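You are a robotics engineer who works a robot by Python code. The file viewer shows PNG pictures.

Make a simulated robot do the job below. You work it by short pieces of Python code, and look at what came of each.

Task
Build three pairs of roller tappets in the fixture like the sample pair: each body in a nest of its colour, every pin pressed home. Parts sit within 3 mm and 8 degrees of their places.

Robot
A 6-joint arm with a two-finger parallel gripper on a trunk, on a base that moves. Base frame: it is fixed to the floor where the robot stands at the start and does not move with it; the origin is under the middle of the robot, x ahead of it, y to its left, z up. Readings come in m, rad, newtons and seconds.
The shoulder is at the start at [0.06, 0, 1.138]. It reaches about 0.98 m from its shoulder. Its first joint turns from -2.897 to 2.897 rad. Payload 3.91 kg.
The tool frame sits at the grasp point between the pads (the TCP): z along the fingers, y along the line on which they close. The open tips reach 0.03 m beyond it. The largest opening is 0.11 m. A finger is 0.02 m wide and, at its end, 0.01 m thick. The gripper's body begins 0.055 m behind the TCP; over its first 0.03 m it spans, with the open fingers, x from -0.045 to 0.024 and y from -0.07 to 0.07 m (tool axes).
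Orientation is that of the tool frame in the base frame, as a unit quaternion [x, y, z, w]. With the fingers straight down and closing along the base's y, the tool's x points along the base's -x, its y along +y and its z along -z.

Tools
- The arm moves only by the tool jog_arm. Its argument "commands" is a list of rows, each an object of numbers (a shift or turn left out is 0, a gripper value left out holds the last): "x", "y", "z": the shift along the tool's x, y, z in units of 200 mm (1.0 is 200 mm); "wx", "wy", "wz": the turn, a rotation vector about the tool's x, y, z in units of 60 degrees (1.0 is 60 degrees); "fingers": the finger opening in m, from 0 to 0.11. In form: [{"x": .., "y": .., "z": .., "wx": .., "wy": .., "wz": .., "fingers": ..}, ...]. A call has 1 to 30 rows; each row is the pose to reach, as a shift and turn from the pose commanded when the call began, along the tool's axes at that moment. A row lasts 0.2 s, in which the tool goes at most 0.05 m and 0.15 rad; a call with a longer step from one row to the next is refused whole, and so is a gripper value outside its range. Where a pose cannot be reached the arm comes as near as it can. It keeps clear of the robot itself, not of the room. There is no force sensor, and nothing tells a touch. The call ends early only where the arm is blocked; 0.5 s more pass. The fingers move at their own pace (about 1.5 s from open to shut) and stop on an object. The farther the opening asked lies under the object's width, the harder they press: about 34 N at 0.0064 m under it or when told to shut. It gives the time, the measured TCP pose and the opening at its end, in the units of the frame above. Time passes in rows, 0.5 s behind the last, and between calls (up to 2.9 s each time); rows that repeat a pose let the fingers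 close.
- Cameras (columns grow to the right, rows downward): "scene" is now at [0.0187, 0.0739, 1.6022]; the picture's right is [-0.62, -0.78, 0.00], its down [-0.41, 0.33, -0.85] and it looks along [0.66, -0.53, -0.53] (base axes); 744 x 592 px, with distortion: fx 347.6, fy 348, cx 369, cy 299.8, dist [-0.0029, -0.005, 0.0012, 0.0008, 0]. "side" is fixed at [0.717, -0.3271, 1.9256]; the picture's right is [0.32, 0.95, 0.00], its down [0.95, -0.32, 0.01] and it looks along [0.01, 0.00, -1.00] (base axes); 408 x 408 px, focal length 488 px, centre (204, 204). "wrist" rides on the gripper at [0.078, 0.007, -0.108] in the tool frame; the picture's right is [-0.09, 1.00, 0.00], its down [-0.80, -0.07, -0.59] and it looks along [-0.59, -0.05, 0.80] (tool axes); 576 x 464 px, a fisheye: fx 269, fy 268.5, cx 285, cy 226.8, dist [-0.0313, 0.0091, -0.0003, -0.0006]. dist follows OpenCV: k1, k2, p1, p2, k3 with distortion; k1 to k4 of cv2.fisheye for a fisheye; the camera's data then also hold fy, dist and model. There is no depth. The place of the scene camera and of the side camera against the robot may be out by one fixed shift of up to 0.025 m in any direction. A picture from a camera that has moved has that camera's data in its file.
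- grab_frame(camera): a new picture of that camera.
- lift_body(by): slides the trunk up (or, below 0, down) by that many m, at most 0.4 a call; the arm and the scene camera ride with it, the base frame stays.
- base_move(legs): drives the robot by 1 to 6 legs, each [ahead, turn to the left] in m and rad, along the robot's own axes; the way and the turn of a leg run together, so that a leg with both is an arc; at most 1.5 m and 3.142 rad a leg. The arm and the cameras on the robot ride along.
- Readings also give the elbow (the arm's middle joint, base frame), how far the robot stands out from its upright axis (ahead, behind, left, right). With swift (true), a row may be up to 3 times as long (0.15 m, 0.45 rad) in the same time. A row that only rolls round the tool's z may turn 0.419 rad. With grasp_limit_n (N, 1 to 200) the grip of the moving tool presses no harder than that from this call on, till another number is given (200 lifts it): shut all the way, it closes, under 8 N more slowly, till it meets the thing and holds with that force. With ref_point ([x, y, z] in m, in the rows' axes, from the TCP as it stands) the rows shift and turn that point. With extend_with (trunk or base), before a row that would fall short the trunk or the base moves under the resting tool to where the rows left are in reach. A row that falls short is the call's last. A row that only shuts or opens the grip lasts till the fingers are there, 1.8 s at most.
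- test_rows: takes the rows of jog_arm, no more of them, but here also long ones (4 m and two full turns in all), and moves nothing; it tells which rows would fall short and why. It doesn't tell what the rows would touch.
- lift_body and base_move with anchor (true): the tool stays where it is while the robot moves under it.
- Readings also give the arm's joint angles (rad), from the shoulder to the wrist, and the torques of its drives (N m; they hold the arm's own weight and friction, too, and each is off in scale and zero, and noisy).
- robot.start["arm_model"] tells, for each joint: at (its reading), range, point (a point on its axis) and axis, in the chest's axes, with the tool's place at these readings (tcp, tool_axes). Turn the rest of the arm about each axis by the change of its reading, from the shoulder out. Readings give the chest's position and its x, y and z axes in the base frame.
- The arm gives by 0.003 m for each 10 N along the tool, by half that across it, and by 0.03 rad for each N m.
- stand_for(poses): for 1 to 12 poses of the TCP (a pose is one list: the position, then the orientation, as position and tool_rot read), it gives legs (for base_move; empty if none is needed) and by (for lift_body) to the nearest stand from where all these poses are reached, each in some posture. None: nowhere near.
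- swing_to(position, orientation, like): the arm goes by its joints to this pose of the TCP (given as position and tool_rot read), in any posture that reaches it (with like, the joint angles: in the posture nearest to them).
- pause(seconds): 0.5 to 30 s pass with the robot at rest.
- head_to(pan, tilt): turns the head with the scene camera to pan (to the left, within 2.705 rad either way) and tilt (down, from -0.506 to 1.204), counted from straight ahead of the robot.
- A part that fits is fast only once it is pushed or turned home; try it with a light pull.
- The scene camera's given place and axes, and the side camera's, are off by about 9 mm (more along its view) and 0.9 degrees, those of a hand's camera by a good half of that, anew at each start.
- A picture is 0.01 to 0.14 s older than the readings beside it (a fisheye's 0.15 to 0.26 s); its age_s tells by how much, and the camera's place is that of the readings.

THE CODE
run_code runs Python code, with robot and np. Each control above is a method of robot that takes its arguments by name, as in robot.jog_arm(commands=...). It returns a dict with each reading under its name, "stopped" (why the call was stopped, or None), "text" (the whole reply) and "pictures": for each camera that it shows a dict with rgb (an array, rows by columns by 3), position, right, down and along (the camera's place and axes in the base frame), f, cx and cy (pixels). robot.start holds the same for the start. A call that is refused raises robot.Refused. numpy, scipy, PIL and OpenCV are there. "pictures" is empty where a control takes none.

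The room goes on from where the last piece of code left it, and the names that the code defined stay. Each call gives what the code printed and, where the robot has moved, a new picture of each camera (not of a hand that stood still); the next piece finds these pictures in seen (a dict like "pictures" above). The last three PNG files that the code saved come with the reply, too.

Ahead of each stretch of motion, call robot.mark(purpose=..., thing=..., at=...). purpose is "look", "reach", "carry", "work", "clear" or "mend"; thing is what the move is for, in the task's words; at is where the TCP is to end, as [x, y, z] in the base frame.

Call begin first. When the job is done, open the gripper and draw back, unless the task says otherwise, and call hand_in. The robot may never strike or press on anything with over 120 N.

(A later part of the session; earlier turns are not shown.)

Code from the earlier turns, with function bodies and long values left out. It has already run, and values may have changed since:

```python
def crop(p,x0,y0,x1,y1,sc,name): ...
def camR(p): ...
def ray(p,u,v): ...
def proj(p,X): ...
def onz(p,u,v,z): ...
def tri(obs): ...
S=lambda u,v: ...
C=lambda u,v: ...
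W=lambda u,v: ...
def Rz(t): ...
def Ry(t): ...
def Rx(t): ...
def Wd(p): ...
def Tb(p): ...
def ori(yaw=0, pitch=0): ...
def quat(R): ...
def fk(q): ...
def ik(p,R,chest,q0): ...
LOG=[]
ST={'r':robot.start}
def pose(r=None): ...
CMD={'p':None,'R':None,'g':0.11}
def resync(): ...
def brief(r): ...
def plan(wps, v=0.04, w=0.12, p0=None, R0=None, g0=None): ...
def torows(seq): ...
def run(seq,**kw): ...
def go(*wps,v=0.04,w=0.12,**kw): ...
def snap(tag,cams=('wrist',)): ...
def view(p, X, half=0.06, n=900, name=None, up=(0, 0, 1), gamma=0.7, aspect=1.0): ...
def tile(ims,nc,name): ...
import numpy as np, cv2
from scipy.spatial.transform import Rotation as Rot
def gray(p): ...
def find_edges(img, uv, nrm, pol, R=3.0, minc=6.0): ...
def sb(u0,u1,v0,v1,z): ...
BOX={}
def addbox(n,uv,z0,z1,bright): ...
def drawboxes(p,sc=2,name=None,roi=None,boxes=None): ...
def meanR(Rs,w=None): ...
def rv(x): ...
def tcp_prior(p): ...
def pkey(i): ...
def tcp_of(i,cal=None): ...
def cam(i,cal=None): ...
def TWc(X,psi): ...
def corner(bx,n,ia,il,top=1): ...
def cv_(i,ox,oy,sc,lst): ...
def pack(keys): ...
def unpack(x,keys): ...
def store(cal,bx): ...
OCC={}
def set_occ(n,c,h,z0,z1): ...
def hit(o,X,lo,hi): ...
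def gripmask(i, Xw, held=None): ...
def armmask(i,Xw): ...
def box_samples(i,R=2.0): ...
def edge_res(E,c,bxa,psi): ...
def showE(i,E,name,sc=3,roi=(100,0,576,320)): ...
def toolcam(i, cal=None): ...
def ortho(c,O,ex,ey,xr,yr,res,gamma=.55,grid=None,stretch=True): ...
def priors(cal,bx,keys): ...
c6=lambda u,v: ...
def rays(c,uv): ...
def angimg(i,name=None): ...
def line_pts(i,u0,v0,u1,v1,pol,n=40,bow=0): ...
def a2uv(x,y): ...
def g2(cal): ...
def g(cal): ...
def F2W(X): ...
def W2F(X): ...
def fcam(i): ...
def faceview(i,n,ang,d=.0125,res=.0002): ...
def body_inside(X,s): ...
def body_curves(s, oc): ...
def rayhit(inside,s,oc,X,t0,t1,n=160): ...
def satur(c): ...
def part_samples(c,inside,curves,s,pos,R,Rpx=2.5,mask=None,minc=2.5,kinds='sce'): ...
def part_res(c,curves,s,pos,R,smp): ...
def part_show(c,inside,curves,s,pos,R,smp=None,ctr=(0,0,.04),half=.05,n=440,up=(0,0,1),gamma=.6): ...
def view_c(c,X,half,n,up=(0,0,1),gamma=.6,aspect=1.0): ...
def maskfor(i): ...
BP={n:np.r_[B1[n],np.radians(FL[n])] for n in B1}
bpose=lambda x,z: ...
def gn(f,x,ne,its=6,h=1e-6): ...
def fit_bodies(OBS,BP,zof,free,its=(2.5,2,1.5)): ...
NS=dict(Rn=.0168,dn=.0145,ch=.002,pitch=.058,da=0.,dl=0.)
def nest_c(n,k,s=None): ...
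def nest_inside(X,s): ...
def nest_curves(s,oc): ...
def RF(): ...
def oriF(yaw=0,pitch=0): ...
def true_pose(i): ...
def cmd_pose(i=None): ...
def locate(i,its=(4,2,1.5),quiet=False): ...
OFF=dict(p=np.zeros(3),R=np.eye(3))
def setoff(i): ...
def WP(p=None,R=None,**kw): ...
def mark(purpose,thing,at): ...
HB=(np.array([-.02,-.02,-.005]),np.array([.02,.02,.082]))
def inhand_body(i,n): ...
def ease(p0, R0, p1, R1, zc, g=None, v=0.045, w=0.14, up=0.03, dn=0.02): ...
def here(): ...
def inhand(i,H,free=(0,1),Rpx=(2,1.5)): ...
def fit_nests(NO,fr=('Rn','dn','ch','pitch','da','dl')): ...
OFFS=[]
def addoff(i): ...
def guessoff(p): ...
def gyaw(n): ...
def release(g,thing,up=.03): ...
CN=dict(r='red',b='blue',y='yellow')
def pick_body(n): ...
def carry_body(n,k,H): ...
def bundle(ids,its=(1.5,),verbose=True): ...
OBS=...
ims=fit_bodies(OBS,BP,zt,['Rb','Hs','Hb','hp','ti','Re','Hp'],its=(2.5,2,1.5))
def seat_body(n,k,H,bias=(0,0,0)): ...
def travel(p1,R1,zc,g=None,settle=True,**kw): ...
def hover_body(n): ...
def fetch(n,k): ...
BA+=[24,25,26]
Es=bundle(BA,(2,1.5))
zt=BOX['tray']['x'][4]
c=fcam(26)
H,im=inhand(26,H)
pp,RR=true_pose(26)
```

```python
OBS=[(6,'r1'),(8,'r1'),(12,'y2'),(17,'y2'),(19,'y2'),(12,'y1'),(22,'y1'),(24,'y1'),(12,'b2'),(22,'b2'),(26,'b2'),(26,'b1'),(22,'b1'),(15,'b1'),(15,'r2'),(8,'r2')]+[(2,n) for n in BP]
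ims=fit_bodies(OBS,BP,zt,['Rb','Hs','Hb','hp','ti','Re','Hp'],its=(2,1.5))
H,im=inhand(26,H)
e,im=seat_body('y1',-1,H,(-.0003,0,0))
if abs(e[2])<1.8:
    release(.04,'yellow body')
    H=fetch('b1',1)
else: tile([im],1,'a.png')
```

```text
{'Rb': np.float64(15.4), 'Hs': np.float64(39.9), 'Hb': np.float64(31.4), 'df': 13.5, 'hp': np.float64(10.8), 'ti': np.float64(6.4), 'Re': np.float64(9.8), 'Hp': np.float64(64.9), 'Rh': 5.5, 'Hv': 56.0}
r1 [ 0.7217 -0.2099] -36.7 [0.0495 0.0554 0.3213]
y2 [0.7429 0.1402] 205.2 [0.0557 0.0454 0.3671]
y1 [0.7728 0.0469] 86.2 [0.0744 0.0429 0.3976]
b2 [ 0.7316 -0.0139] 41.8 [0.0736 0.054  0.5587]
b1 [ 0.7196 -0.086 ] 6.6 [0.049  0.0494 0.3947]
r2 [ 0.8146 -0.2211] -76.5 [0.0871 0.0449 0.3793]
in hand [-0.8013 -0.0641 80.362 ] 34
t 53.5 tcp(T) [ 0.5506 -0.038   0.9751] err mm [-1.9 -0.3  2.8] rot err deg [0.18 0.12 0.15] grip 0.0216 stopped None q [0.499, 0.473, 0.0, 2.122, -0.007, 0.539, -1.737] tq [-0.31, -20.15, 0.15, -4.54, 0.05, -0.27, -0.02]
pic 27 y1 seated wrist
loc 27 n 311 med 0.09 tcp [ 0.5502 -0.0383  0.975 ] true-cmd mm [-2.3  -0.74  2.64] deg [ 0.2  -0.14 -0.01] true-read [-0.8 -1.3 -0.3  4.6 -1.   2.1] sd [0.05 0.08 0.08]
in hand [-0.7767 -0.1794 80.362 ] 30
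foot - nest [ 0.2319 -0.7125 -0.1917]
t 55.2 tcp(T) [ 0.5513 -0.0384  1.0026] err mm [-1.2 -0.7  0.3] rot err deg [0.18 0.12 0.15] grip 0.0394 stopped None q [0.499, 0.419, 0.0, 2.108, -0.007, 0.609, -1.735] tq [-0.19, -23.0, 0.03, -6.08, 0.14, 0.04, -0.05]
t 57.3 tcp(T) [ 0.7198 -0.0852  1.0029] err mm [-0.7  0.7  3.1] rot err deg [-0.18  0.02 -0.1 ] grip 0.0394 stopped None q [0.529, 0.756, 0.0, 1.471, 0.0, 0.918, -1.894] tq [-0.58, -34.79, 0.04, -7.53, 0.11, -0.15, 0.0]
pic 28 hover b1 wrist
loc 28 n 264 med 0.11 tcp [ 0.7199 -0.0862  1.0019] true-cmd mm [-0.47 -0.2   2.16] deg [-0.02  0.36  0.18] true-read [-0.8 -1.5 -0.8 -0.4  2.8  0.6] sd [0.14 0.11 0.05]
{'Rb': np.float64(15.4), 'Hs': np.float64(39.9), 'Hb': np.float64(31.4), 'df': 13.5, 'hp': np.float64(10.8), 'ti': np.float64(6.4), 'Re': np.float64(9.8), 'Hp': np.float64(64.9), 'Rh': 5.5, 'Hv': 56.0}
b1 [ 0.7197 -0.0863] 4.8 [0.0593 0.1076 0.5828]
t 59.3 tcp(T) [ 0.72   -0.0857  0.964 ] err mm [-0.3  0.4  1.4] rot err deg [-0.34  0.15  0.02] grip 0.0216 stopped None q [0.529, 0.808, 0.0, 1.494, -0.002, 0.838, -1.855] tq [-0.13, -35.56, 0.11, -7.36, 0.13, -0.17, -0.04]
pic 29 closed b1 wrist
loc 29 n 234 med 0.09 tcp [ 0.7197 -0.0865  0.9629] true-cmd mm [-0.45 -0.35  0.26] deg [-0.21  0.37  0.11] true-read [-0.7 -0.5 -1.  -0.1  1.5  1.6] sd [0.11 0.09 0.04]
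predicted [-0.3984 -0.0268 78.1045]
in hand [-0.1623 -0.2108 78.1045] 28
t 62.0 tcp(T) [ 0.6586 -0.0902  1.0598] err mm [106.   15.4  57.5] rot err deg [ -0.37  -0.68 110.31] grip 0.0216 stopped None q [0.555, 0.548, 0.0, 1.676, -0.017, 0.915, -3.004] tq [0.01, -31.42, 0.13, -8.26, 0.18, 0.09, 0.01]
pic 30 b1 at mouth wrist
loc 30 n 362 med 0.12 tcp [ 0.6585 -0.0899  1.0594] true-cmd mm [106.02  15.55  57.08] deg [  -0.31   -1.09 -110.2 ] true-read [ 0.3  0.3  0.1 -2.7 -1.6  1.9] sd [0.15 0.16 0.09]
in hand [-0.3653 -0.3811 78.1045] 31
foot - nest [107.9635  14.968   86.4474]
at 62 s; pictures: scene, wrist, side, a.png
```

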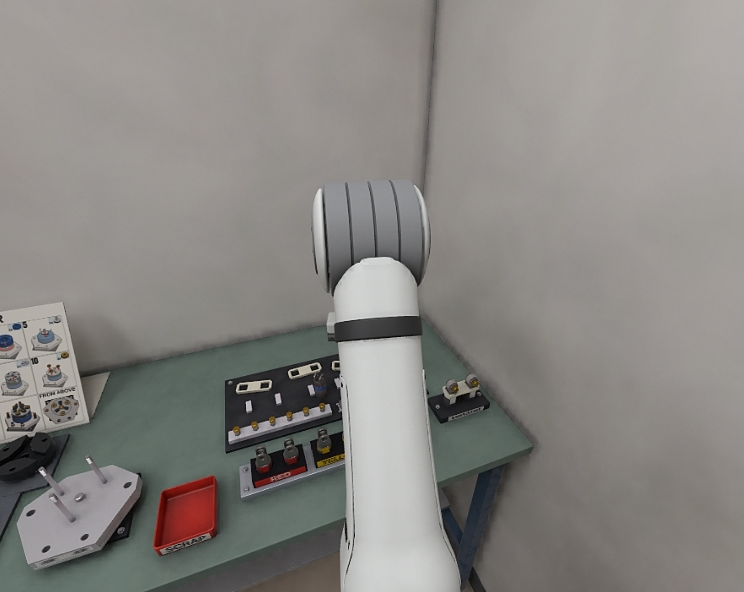

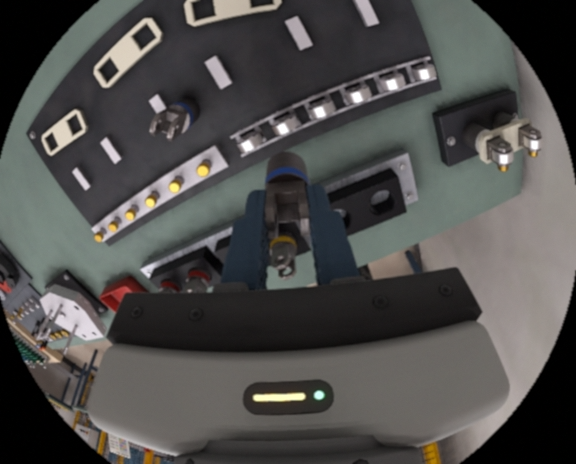

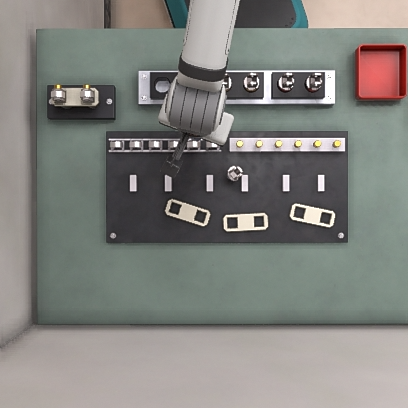

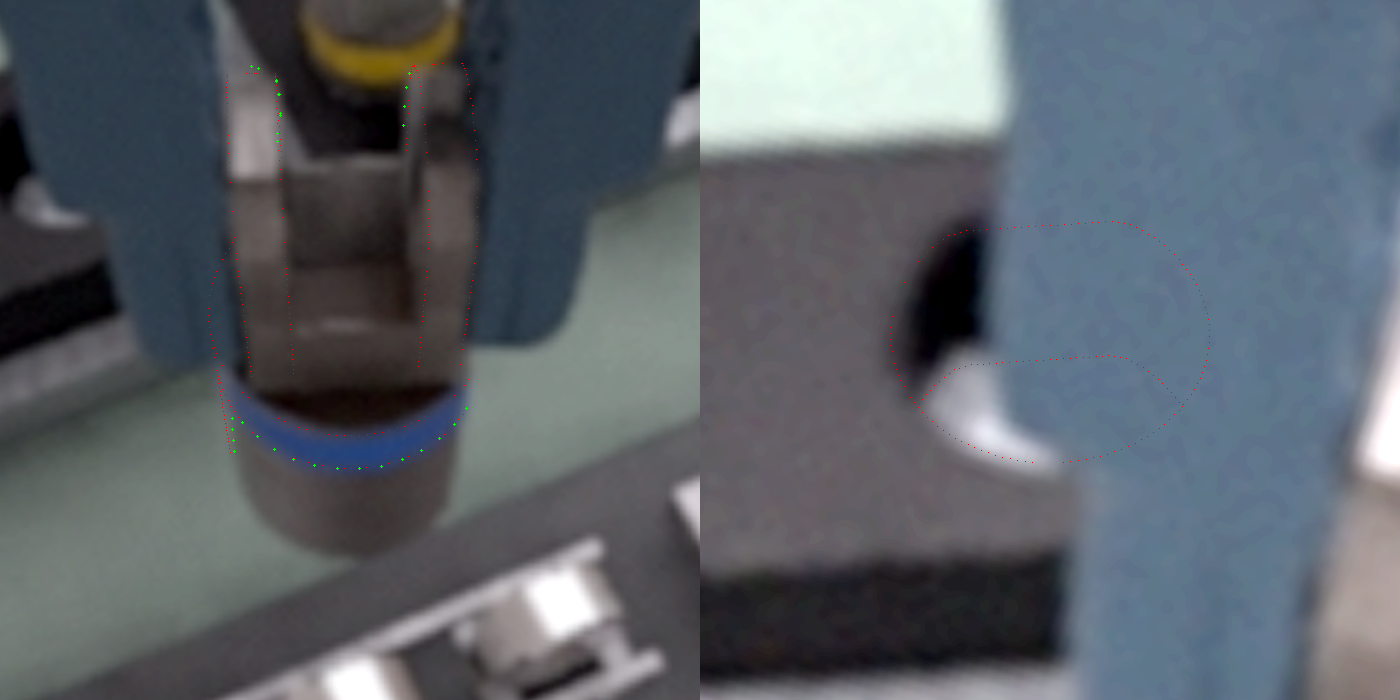

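```python
print(ST['r']['text'])
OFFS.pop()
Hb1=None
```

```text
time: 62.0
position: [0.5952, -0.2961, 1.0598]
tool_rot: [0.943, -0.334, -0.001, 0.007]
grip_width: 0.0216
joint angles: [0.555, 0.548, 0.0, 1.676, -0.017, 0.915, -3.004]
joint torques: [0.01, -31.42, 0.13, -8.26, 0.18, 0.09, 0.01]
elbow: [0.3281, -0.1275, 1.4589]
out of reach, approached as far as the arm can: row 11 (row 11: joint 6 at its end (1 is at the shoulder); short by 0.005 m and 0.087 rad)
joints allow a turn about the tool's z of: [5.934, 0.0]
trunk travel left (down, up): [-0.563, 0.047]
robot x, y, heading: [0.0628, -0.0007, 0.004]
stands out: [0.615, 0.26, 0.263, 0.374]
chest position: [0.0623, -0.0011, 1.1397]
chest axes: [[1.0, 0.0001, -0.0004], [-0.0001, 1.0, 0.0003], [0.0004, -0.0003, 1.0]]
head pan, tilt: [-0.674, 0.555]
at 62 s; pictures: none, as the robot has not moved
```

```python
def run(seq,**kw):
    while seq:
        part,seq=seq[:30],seq[30:]
        r=robot.jog_arm(commands=torows(part),**kw); ST['r']=r
        CMD['p'],CMD['R'],CMD['g']=part[-1]
        if r['stopped'] or 'out of reach' in r['text']:
            print('STOPPED',r['stopped'],r['text']); brief(r); resync(); raise RuntimeError('move ended early')
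    brief(r); return r
def check(seq):
    q=np.array(ST['r']['joint angles']);ch=np.array(ST['r']['chest position']);m=9
    for p,R,g_ in seq:
        q,e,mm=ik(p,R,ch,q);m=min(m,mm)
        if e>.001 or mm<.02: raise RuntimeError('path not reachable: %s %s %s'%(q,e,mm))
    return m
def go(*wps,v=0.04,w=0.12,**kw):
    seq=plan(list(wps),v,w)
    if len(seq)>5: check(seq)
    return run(seq,**kw)
resync();CMD['g']=0.0
pp,RR=true_pose(30);Rb=oriF(90).T
H,im=inhand(30,(np.array([-.0003,-.0003,.0781]),Rb))
Rn=oriF(-90);seat=nest_c('blue',1)-Rn@H[0]
mark('mend','blue body',seat)
R0=CMD['R'].copy()
r=run([(CMD['p'].copy(),R0@Rz(np.radians(160)*k/7),0.0) for k in range(1,8)])
```

```text
in hand [-0.3634 -0.3814 78.1   ] 31
t 63.7 tcp(T) [ 0.6603 -0.0907  1.0585] err mm [ 1.6 -0.5 -1.3] rot err deg [-0.18  0.12 -0.37] grip 0.0216 stopped None q [0.557, 0.552, 0.0, 1.672, -0.014, 0.918, -0.223] tq [0.42, -31.68, 0.18, -8.15, 0.2, 0.14, -0.1]
at 64 s; pictures: scene, wrist, side
```

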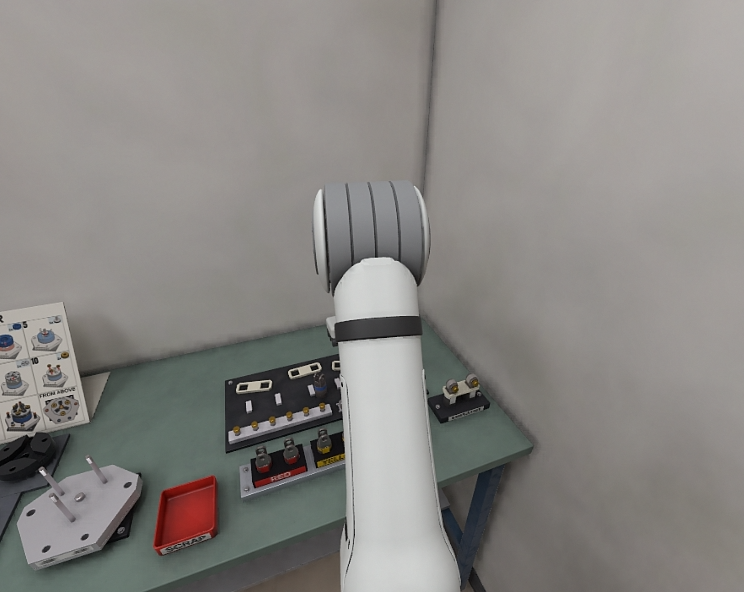

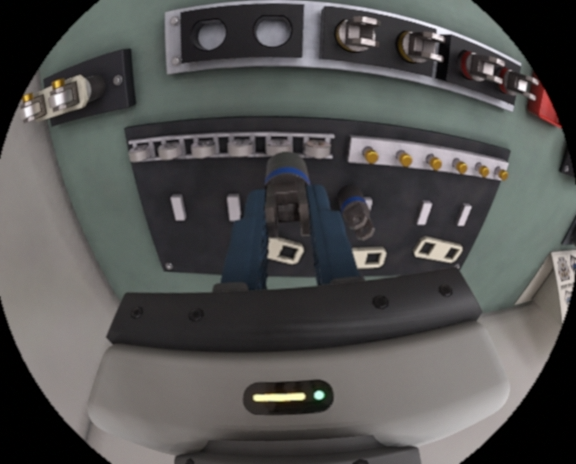

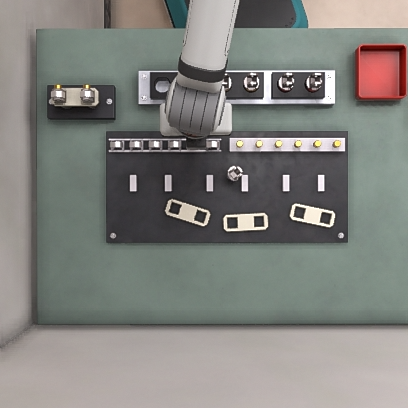

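```python
p=snap('mid');i=len(LOG)-1;p['held']=HB;locate(i,(6,3,1.5))
H,ims=carry_body('b1',1,H);tile(ims,2,'a.png')
```

```text
pic 31 mid wrist
loc 31 n 88 med 0.42 tcp [ 0.6605 -0.0899  1.06  ] true-cmd mm [1.96 0.3  0.18] deg [ 0.56 -0.04  1.11] true-read [ 0.5  0.4  1.5  4.8 -3.9 12.3] sd [0.31 0.4  0.28]
t 66.9 tcp(T) [ 0.5532 -0.1061  1.0009] err mm [ 0.3 -0.6 -1.4] rot err deg [ 0.1   0.3  -0.47] grip 0.0216 stopped None q [0.648, 0.454, 0.0, 2.047, 0.0, 0.639, 1.241] tq [-0.14, -26.21, 0.0, -6.78, 0.22, -0.15, -0.09]
pic 32 b1 at mouth wrist
loc 32 n 287 med 0.06 tcp [ 0.5534 -0.1064  1.0012] true-cmd mm [ 0.71 -1.14 -1.06] deg [0.19 0.02 0.46] true-read [ 0.4 -0.4 -0.  -0.9 -1.1  0.5] sd [0.09 0.14 0.09]
in hand [-0.2212 -0.4229 78.1   ] 32
foot - nest [ 2.7416 -0.9059 28.303 ]
at 67 s; pictures: scene, wrist, side, a.png
```

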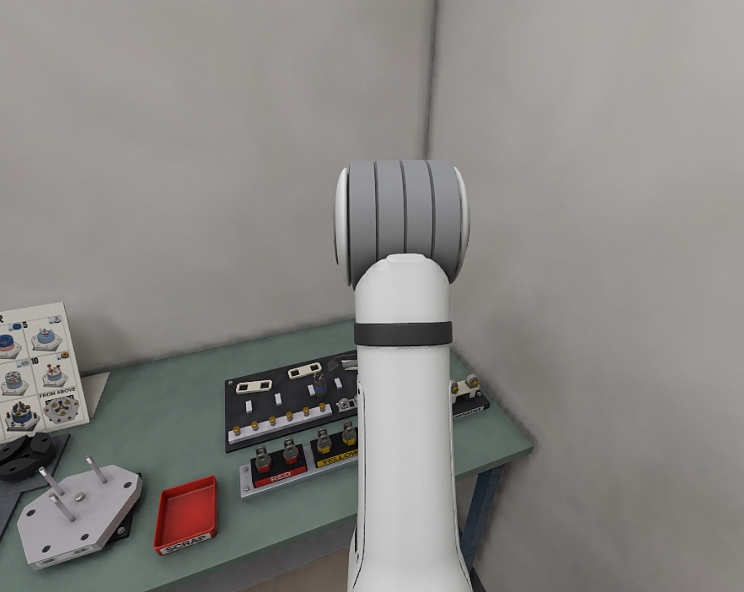

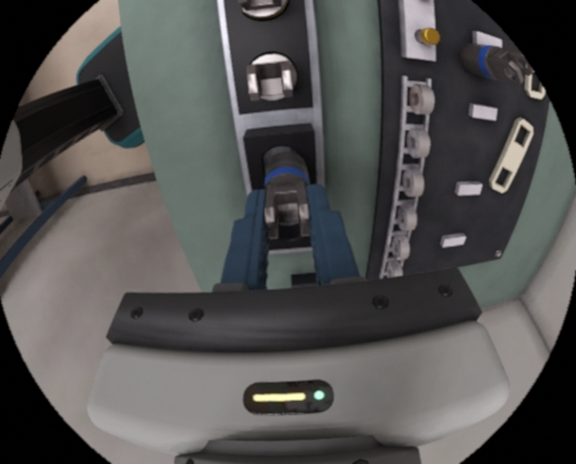

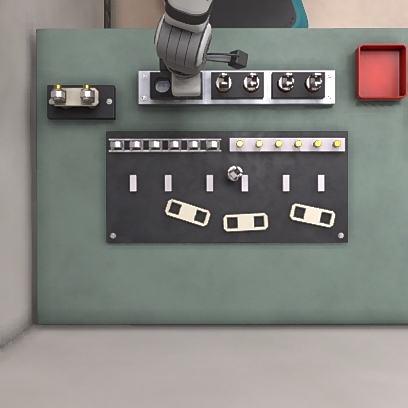

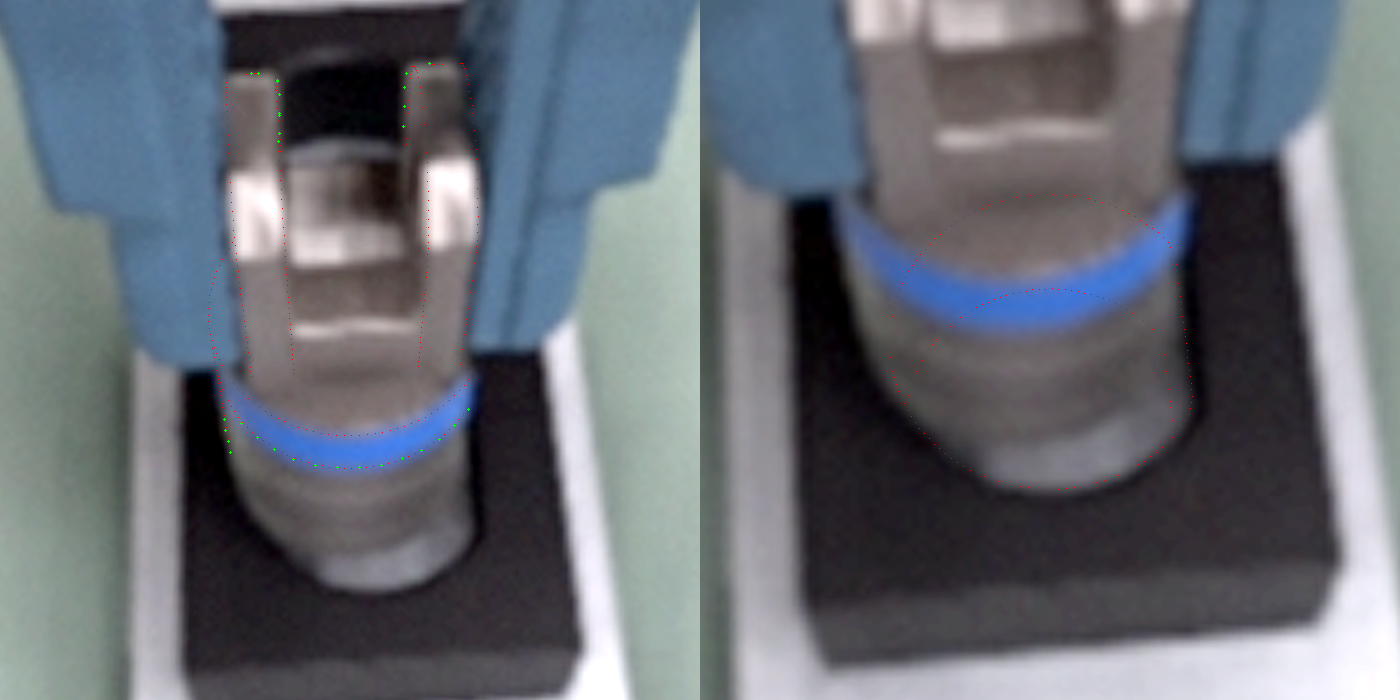

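```python
OFFS[:]=OFFS[-1:]+[(o[0],o[1]+np.array([.0012,-.0005,-.0008]),o[2]) for o in OFFS[:-1]]
e,im=seat_body('b1',1,H,(-.0003,0,0.0003))
if abs(e[2])<1.8:
    release(.04,'blue body')
    H=fetch('b2',-1)
else: tile([im],1,'a.png')
```

```text
t 68.7 tcp(T) [ 0.5494 -0.1064  0.9729] err mm [-0.6 -1.8 -0.4] rot err deg [-0.02  0.44 -0.21] grip 0.0216 stopped None q [0.649, 0.506, 0.0, 2.066, 0.007, 0.567, 1.244] tq [0.26, -24.31, 0.11, -5.34, -0.07, -0.01, -0.07]
pic 33 b1 seated wrist
loc 33 n 289 med 0.09 tcp [ 0.5505 -0.1049  0.9728] true-cmd mm [ 0.66 -0.47 -0.5 ] deg [ 0.23 -0.05  0.33] true-read [ 1.2  0.4 -0.2 -2.6 -0.2  1.6] sd [0.07 0.13 0.07]
in hand [-0.2339 -0.2705 78.1   ] 28
foot - nest [-0.1039  0.7211 -0.1401]
t 70.3 tcp(T) [ 0.5517 -0.1076  1.0031] err mm [ 1.7 -3.1 -0.2] rot err deg [ 0.13 -0.16 -0.21] grip 0.0398 stopped None q [0.646, 0.449, 0.0, 2.054, -0.009, 0.637, 1.26] tq [0.01, -23.82, 0.09, -6.09, 0.13, -0.03, -0.03]
t 72.4 tcp(T) [ 0.7338 -0.0141  0.9984] err mm [ 2.  -1.  -1.4] rot err deg [-0.27 -0.03 -0.12] grip 0.0398 stopped None q [0.414, 0.763, 0.0, 1.468, 0.003, 0.909, 0.747] tq [0.23, -35.76, 0.1, -7.24, 0.23, -0.04, -0.09]
pic 34 hover b2 wrist
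loc 34 n 384 med 0.10 tcp [ 0.7323 -0.0142  1.0007] true-cmd mm [ 0.57 -0.98  0.96] deg [-0.32 -0.23  0.12] true-read [-1.4  0.6  1.8 -8.4  0.9 -1. ] sd [0.07 0.12 0.06]
{'Rb': np.float64(15.4), 'Hs': np.float64(39.9), 'Hb': np.float64(31.4), 'df': 13.5, 'hp': np.float64(10.8), 'ti': np.float64(6.4), 'Re': np.float64(9.8), 'Hp': np.float64(64.9), 'Rh': 5.5, 'Hv': 56.0}
b2 [ 0.7316 -0.0138] 39.5 [0.069  0.0828 0.5556]
t 74.4 tcp(T) [ 0.7309 -0.0128  0.9632] err mm [-0.1 -0.2 -0.6] rot err deg [-0.04 -0.07 -0.39] grip 0.0217 stopped None q [0.412, 0.81, 0.0, 1.487, 0.007, 0.848, 0.784] tq [0.31, -35.33, 0.07, -6.83, 0.1, 0.12, -0.03]
pic 35 closed b2 wrist
loc 35 n 393 med 0.08 tcp [ 0.7304 -0.013   0.9634] true-cmd mm [-0.63 -0.17 -0.41] deg [-0.07 -0.15  0.45] true-read [-1.2  0.2 -0.2  0.1 -1.6  0.8] sd [0.05 0.08 0.05]
predicted [-1.7194  0.2668 78.6188]
in hand [-1.606  -0.3725 78.6188] 33
t 79.3 tcp(T) [ 0.55   -0.1652  1.004 ] err mm [ 0.2 -2.8 -0.9] rot err deg [-0.05 -0.15 -0.12] grip 0.0217 stopped None q [0.763, 0.482, 0.0, 1.988, -0.002, 0.67, -2.002] tq [-0.84, -28.77, 0.13, -6.67, 0.16, -0.06, 0.0]
pic 36 b2 at mouth wrist
loc 36 n 263 med 0.09 tcp [ 0.5498 -0.164   1.0035] true-cmd mm [ 0.22 -1.72 -1.32] deg [ 0.01 -0.01  0.01] true-read [-0.3  0.5 -0.6 -2.4  0.  -1.7] sd [0.07 0.14 0.11]
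in hand [-1.569  -0.0647 78.6188] 33
foot - nest [-0.4747 -1.1201 30.1197]
at 79 s; pictures: scene, wrist, side, a.png
```

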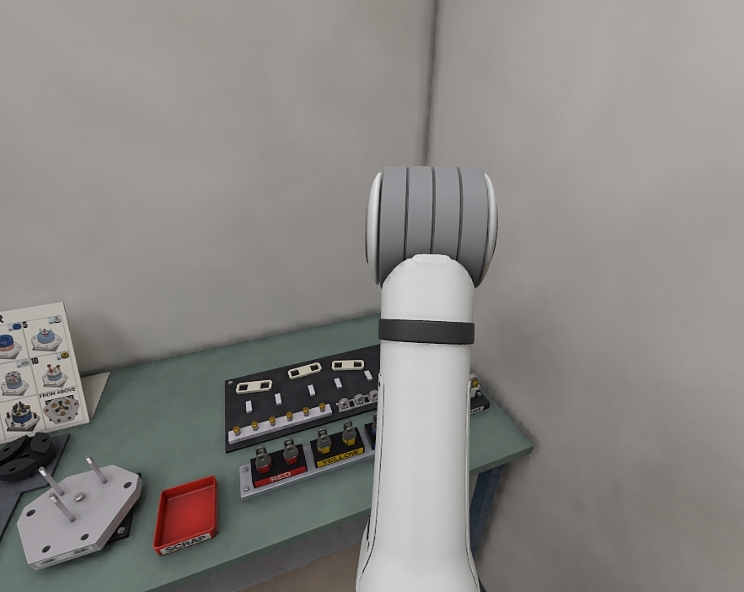

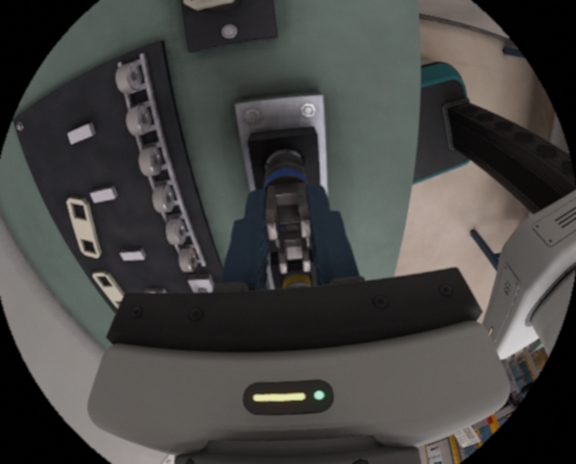

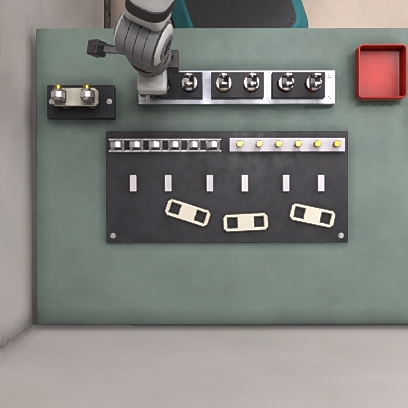

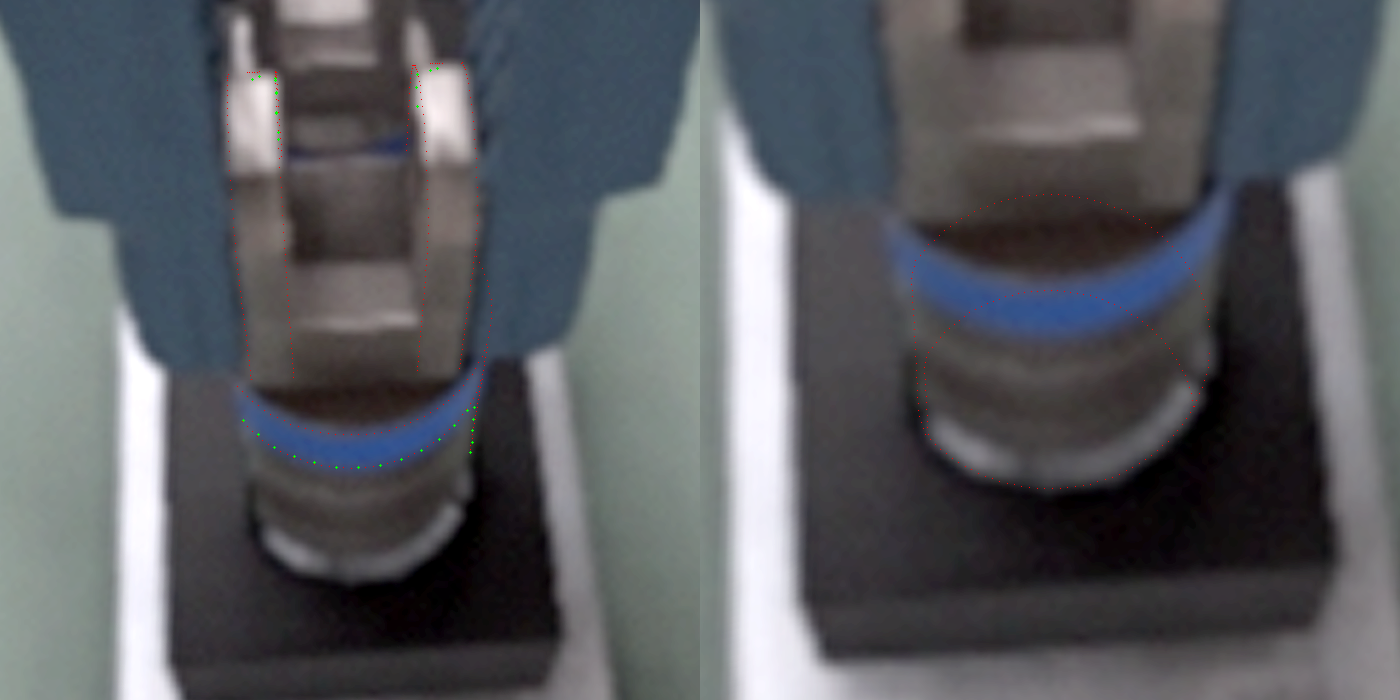

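```python
e,im=seat_body('b2',-1,H,(-.0003,0,0.0003))
if abs(e[2])<1.8:
    release(.05,'blue body')
G0={n:W2F(onz(cam(2),*S(u,v)[1:],zt+.008))[0] for n,(u,v) in dict(g1=(632,651),g2=(863,688),g3=(1130,662)).items()};print(G0)
ims=[]
for n,ids in dict(g1=(15,16,6),g2=(24,25,35),g3=(19,20,25)).items():
    for i in ids: ims.append(view_c(fcam(i),G0[n],.06,500,(0,0,1),.8,.8)['rgb'])
tile(ims,3,'a.png')
tile([ortho(fcam(2),G0[n],[0,-1,0],[-1,0,0],(-.06,.06),(-.04,.04),.00025,grid=.01,gamma=1) for n in G0],3,'b.png')
```

```text
t 80.8 tcp(T) [ 0.5513 -0.1633  0.9737] err mm [ 1.2 -1.8 -0.3] rot err deg [-0.05  0.09 -0.18] grip 0.0217 stopped None q [0.761, 0.541, 0.0, 1.997, -0.003, 0.602, -2.007] tq [0.11, -26.55, 0.04, -5.67, 0.07, -0.38, -0.08]
pic 37 b2 seated wrist
loc 37 n 267 med 0.08 tcp [ 0.5506 -0.1636  0.9742] true-cmd mm [ 0.71 -2.26  0.11] deg [-0.11  0.01  0.16] true-read [-0.3 -0.8  0.7 -1.3  0.1  0.7] sd [0.05 0.1  0.09]
in hand [-1.5575 -0.1468 78.6188] 31
foot - nest [ 0.24   -0.7086  0.7284]
t 82.4 tcp(T) [ 0.5491 -0.1624  1.0018] err mm [-1.  -0.9 -2.2] rot err deg [ 0.04  0.15 -0.18] grip 0.0494 stopped None q [0.759, 0.483, 0.0, 1.993, -0.003, 0.661, -2.007] tq [-0.13, -25.51, 0.03, -6.49, 0.15, -0.01, -0.05]
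{'g1': array([ 0.8115, -0.1107,  0.8928]), 'g2': array([0.8311, 0.0099, 0.8928]), 'g3': array([0.8179, 0.1494, 0.8928])}
at 82 s; pictures: scene, wrist, side, a.png, b.png
```

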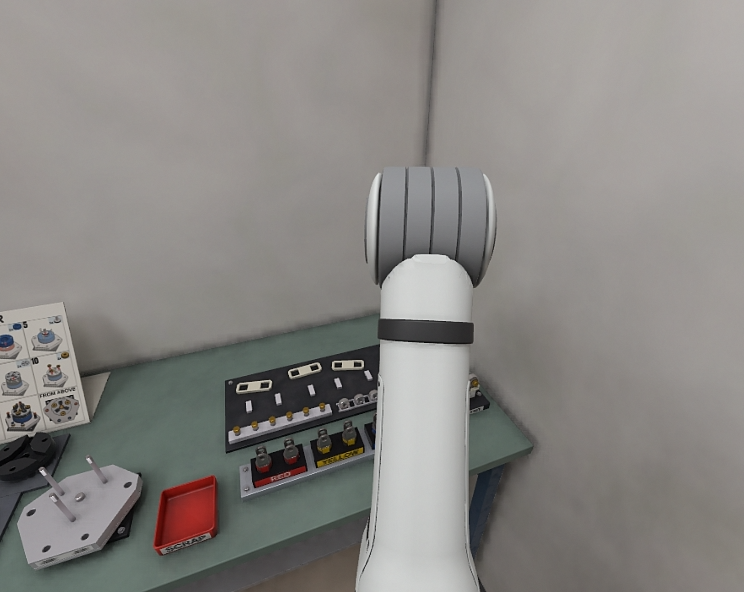

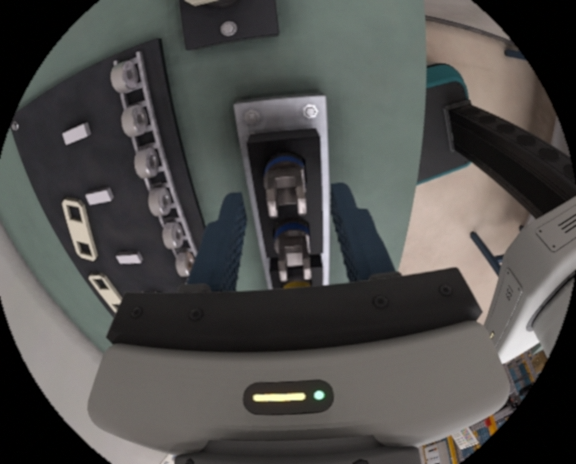

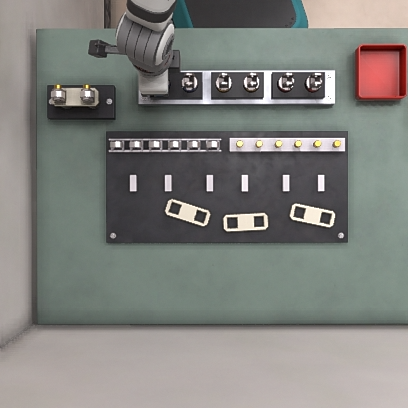

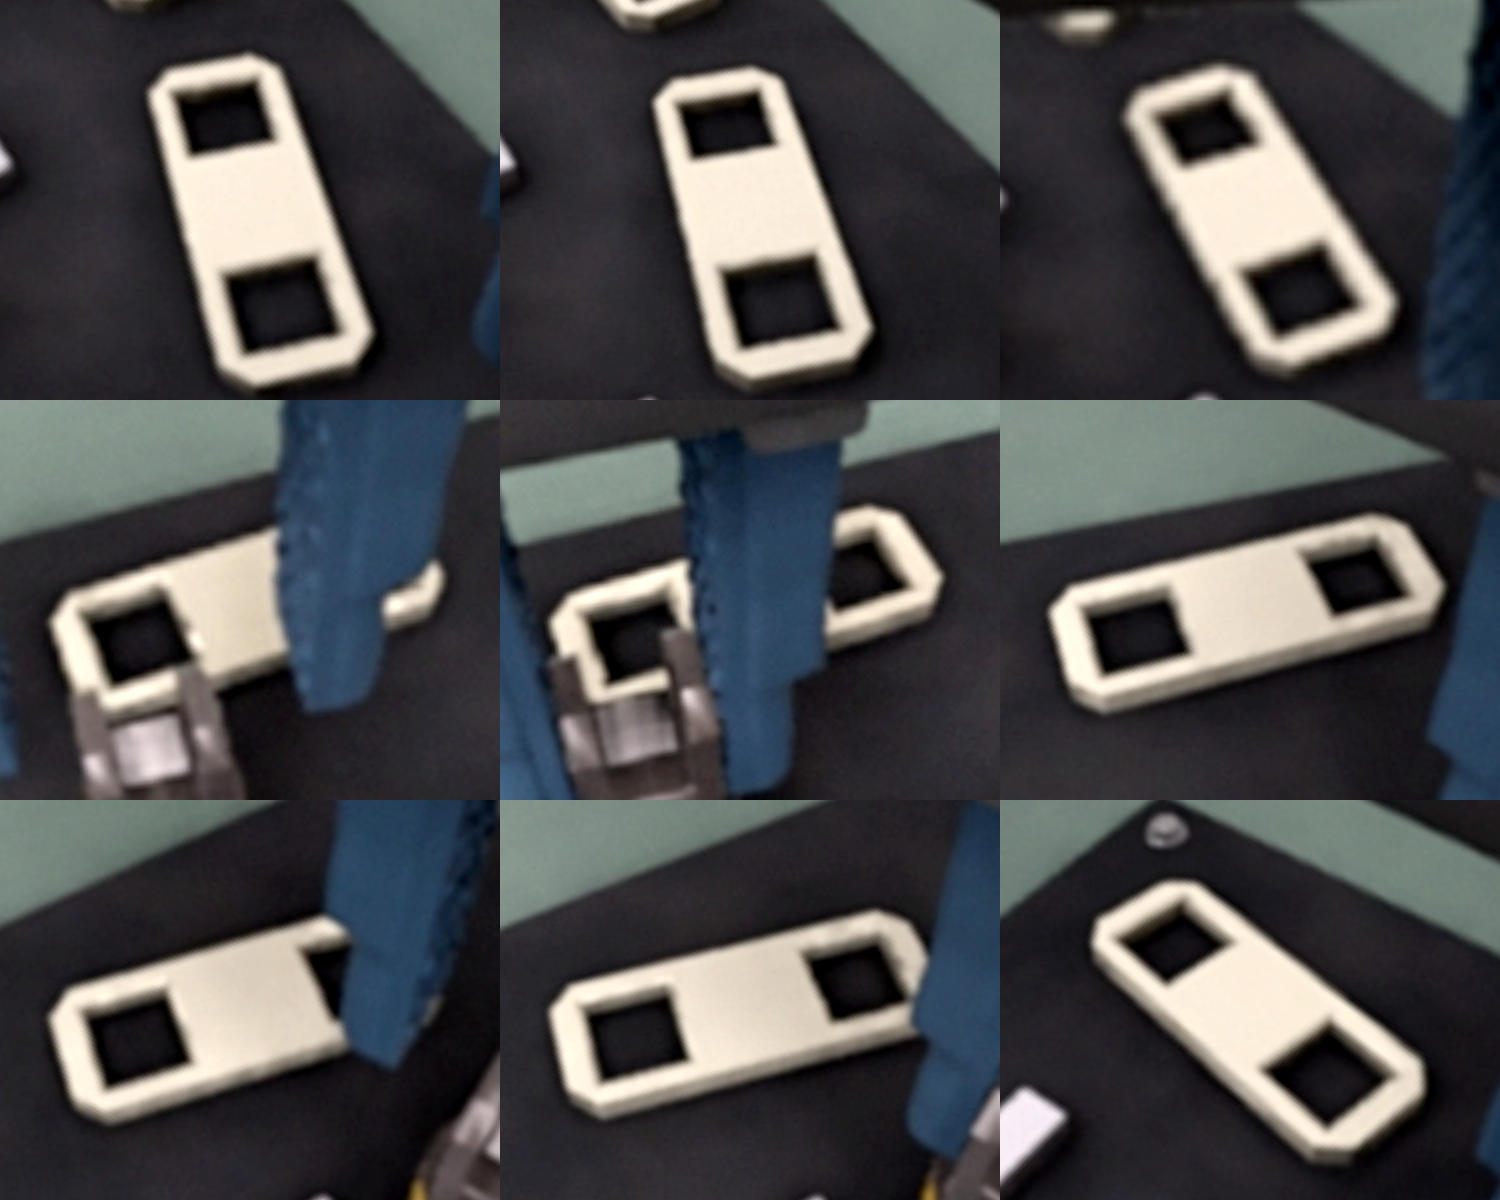

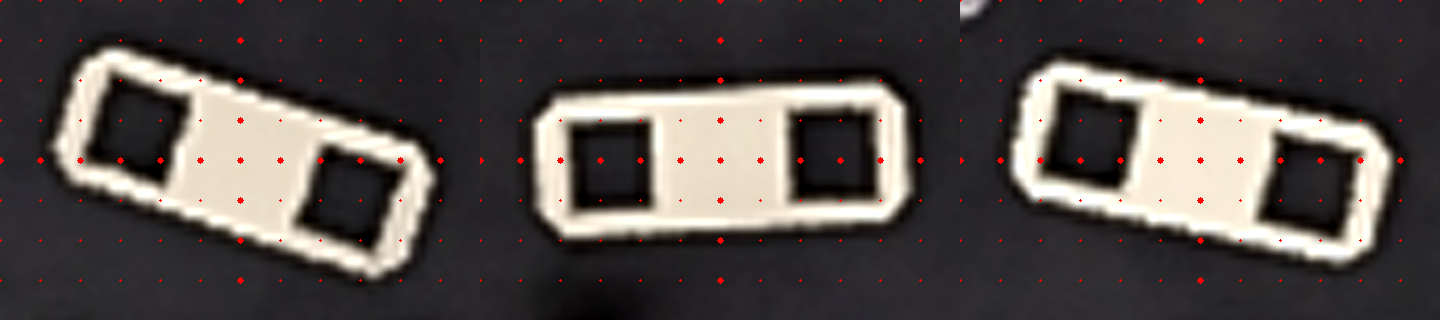

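```python
BA+=[28,29,32,34,35,36]
Es=bundle(BA,(1.5,),False);zt=BOX['tray']['x'][4]
for j in(9,14,18,21,23,27,30,33,37): locate(j,(2,1.5),quiet=True)
print('tips at shoulder grip',true_pose(9)[0][2]-.03-zt)
GS=dict(L=.0465,W=.018,c=.006,t=.006,wc=.028,wl=.0105,ww=.0117)
def guide_inside(X,s):
    x,y,z=np.abs(X[...,0]),np.abs(X[...,1]),X[...,2]   # y along the length
    return (z>0)&(z<s['t'])&(x<s['W'])&(y<s['L'])&(x+y<s['W']+s['L']-s['c'])&~((x<s['ww'])&(np.abs(y-s['wc'])<s['wl']))
def guide_curves(s,oc):
    L,W_,c=s['L'],s['W'],s['c'];C=[]
    poly=[(W_,-L+c),(W_,L-c),(W_-c,L),(-W_+c,L),(-W_,L-c),(-W_,-L+c),(-W_+c,-L),(W_-c,-L)]
    segs=[(poly[i],poly[(i+1)%8],[24,2,7,2][i%4]) for i in range(8)]
    for sg in(-1,1):
        w=[(s['ww'],sg*s['wc']-s['wl']),(s['ww'],sg*s['wc']+s['wl']),(-s['ww'],sg*s['wc']+s['wl']),(-s['ww'],sg*s['wc']-s['wl'])];segs+=[(w[i],w[(i+1)%4],6) for i in range(4)]
    for A,B,n in segs:
        q=np.array(A)+np.outer((np.arange(n)+1)/(n+1),np.array(B)-A)
        C.append((np.c_[q,np.full(n,s['t'])],'s'));C.append((np.c_[q,np.full(n,0)],'b'))
    return C
GP=dict(g1=np.r_[G0['g1'][:2],np.radians(-19)],g2=np.r_[G0['g2'][:2],np.radians(2)],g3=np.r_[G0['g3'][:2],np.radians(-11)])
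def occmask(i):
    oc=fcam(i)['position'];m0=maskfor(i)
    def m(X):
        r=m0(X)
        for n,(l_,h_) in LOG[i].get('occ',OCC).items(): r|=hit(oc,X,l_,h_)
        return r
    return m
def fit_guides(OBS,free,its=(3,2,1.5)):
    names=list(dict.fromkeys(n for i,n in OBS));cs={i:fcam(i) for i,n in OBS};x00=np.r_[[GS[k] for k in free],np.concatenate([GP[n] for n in names])]
    for R_ in its:
        sm=[part_samples(cs[i],guide_inside,guide_curves,GS,*bpose(GP[n],zt),R_,occmask(i),10,'s') for i,n in OBS];ne=sum(len(s[0]) for s in sm)
        def f(x):
            s=dict(GS,**dict(zip(free,x)));b={n:x[len(free)+3*j:][:3] for j,n in enumerate(names)}
            return np.r_[np.concatenate([part_res(cs[i],guide_curves,s,*bpose(b[n],zt),q)/.3 for (i,n),q in zip(OBS,sm)]),(x-x00)/np.r_[[.002]*len(free),[.004,.004,.1]*len(names)]]
        x,sd=gn(f,np.r_[[GS[k] for k in free],np.concatenate([GP[n] for n in names])],ne)
        GS.update(dict(zip(free,x)))
        for j,n in enumerate(names): GP[n]=x[len(free)+3*j:][:3]
    if free: print({k:round(float(GS[k])*1000,1) for k in GS})
    for j,n in enumerate(names): print(n,GP[n][:2],round(np.degrees(GP[n][2]),1),sd[len(free)+3*j:][:3]*[1000,1000,57.3])
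    return [part_show(cs[i],guide_inside,guide_curves,GS,*bpose(GP[n],zt),q,(0,0,0),.056,480,(1,0,0) if LOG[i]['cam']=='side' else (0,0,1)) for (i,n),q in zip(OBS,sm)]
GOBS=[(15,'g1'),(6,'g1'),(28,'g1'),(35,'g2'),(34,'g2'),(26,'g2'),(20,'g3'),(25,'g3'),(17,'g3'),(16,'g1'),(15,'g2'),(19,'g3'),(24,'g3')]+[(2,n) for n in GP]
ims=fit_guides(GOBS,list(GS));tile(ims[:9],3,'a.png')
```

```text
mount [  2.5276  -2.102    4.0852 -13.0911   1.1463   9.2032] sd [0.218  0.185  0.5223 0.5228 0.7174 0.8658] psi 0.08618384984614715
fix [ 0.5159  0.5854 -0.2131  0.1958  0.8951] [0.2 0.2 0.2 0.3 0.5]
blue [ 0.5249  0.5762 -0.187  -0.08    0.9194] [0.2 0.2 0.2 0.2 0.5]
yellow [ 0.525   0.5763 -0.0622  0.0448  0.9194] [0.2 0.2 0.2 0.2 0.6]
red [0.5251 0.5764 0.0626 0.1697 0.9195] [0.2 0.2 0.2 0.3 0.6]
tray [ 0.6405  0.8753 -0.2839  0.226   0.8848] [0.2 0.3 0.3 0.3 0.6]
strip [ 0.6563  0.6847 -0.0236  0.2161  0.8968] [0.2 0.2 0.2 0.3 0.6]
tips at shoulder grip 0.040864235472878874
{'L': 46.3, 'W': 17.5, 'c': 6.4, 't': 8.1, 'wc': 27.9, 'wl': 11.0, 'ww': 11.7}
g1 [ 0.8115 -0.1115] -18.0 [0.0417 0.05   0.0604]
g2 [0.8317 0.01  ] 2.9 [0.0536 0.0516 0.0899]
g3 [0.8176 0.15  ] -11.9 [0.046 0.041 0.067]
at 82 s; pictures: a.png
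```

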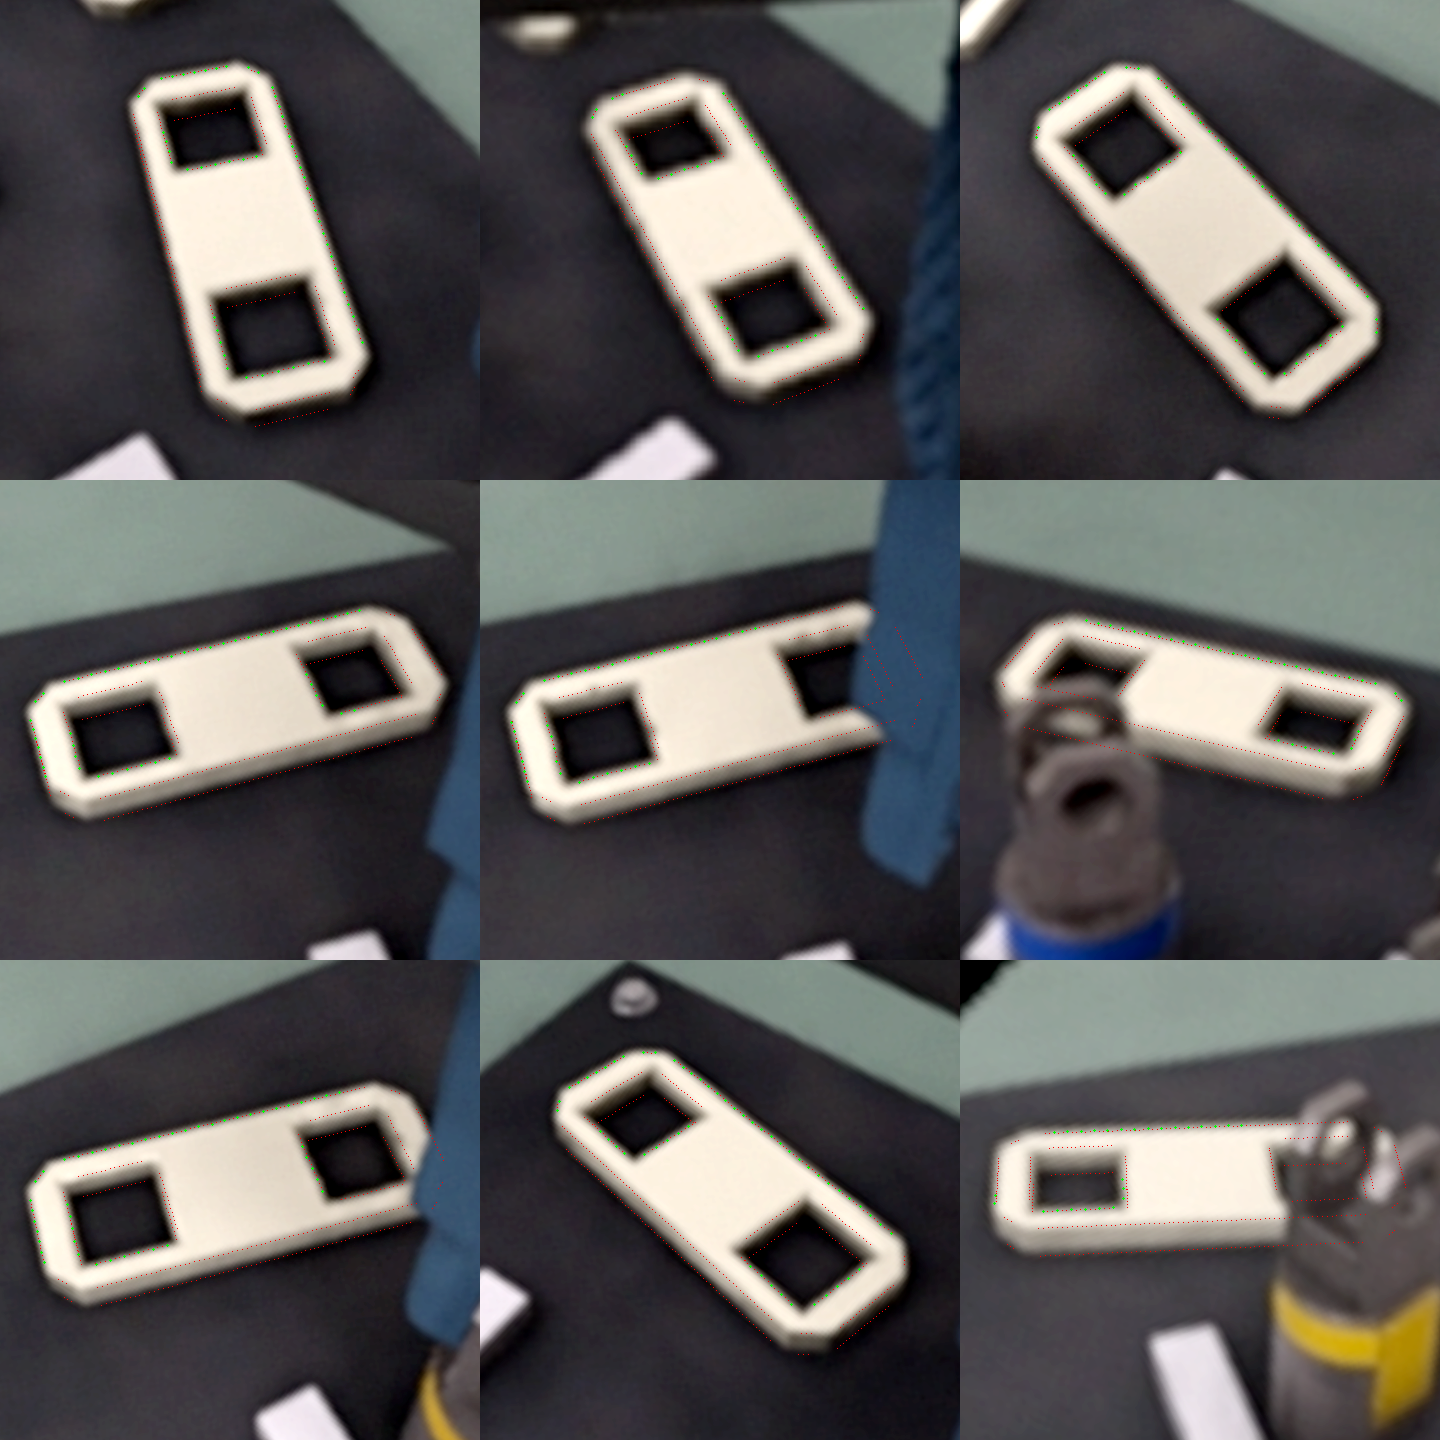

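```python
p=snap('after b2');i=len(LOG)-1;locate(i);setoff(i)
GH=(np.array([-.05,-.021,.018]),np.array([.05,.021,.034]))
for n in GP: set_occ(n,GP[n],(.028,.05),.884,.894)
def hover_guide(n):
    tgt=np.r_[GP[n][:2],zt+.0313];mark('reach','guide',tgt)
    travel(tgt+[0,0,.025],oriF(90+np.degrees(GP[n][2])),1.02,g=.052)
    snap('hover '+n);i=len(LOG)-1;locate(i,(6,3,1.5));addoff(i);setoff(i);o=LOG[i]['occ'].pop(n)
    im=fit_guides([(i,n)],[])[0];LOG[i]['occ'][n]=o;return im
def inhand_guide(i,H,free=(0,1,5),Rpx=(3,2,1.5)):
    c=toolcam(i);pos,Rb=H[0].copy(),H[1].copy();h=LOG[i].pop('held',None);t,R=tcp_of(i);free=list(free)
    for R_ in Rpx:
        q=part_samples(c,guide_inside,guide_curves,GS,pos,Rb,R_,lambda X:gripmask(i,X@R.T+t),8,'s')
        def f(x):
            d=np.zeros(6);d[free]=x;return np.r_[part_res(c,guide_curves,GS,pos+d[:3],rv(d[3:])@Rb,q)/.3,d/np.r_[[.003]*3,[.03]*3]]
        x,sd=gn(f,np.zeros(len(free)),len(q[0]));d=np.zeros(6);d[free]=x;pos+=d[:3];Rb=rv(d[3:])@Rb
    LOG[i]['held']=h;print('guide in hand',pos*1000,np.degrees(Rot.from_matrix(Rb@oriF(90)).as_rotvec()),len(q[0]),'med',np.median(np.abs(part_res(c,guide_curves,GS,pos,Rb,q))))
    return (pos,Rb),part_show(c,guide_inside,guide_curves,GS,pos,Rb,q,(0,0,0),.055,750,(0,0,-1))
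def pick_guide(n):
    tgt=np.r_[GP[n][:2],zt+.0313];mark('reach','guide',tgt)
    r=go(WP(tgt+[0,0,.012],oriF(90+np.degrees(GP[n][2]))),WP(tgt+[0,0,.003]),WP(tgt),dict(g=0.0,n=3))
    OCC.pop(n,None);p=snap('closed '+n);i=len(LOG)-1;p['held']=GH;pp,RR=locate(i);addoff(i);setoff(i)
    pos=RR.T@(np.r_[GP[n][:2],zt]-pp);print('predicted',pos*1000);pos[1]=0
    H,im=inhand_guide(i,(pos,oriF(90).T));return H,im,r['grip_width']
im=hover_guide('g1');tile([im],1,'a.png')
```

```text
pic 38 after b2 wrist
loc 38 n 322 med 0.08 tcp [ 0.5504 -0.163   0.995 ] true-cmd mm [ 0.53 -1.61 -9.05] deg [-0.16 -0.11  0.09] true-read [ 1.3 -1.2 -6.9 -0.5 -0.2 -1.3] sd [0.05 0.12 0.09]
t 84.9 tcp(T) [ 0.8123 -0.1116  0.943 ] err mm [ 1.1 -0.7  1.5] rot err deg [ 0.02 -0.11 -0.45] grip 0.0522 stopped None q [0.541, 1.075, 0.0, 1.005, 0.005, 1.059, -1.482] tq [0.46, -40.74, 0.16, -7.48, 0.11, -0.16, -0.1]
pic 39 hover g1 wrist
loc 39 n 139 med 0.09 tcp [ 0.8115 -0.1127  0.9436] true-cmd mm [ 0.47 -1.5   2.19] deg [ 0.07 -0.05  0.5 ] true-read [-0.4 -0.8  0.6 -1.6  1.2 -0.2] sd [0.14 0.09 0.1 ]
g1 [ 0.8116 -0.1115] -17.9 [0.0442 0.0531 0.1071]
at 85 s; pictures: scene, wrist, side, a.png
```

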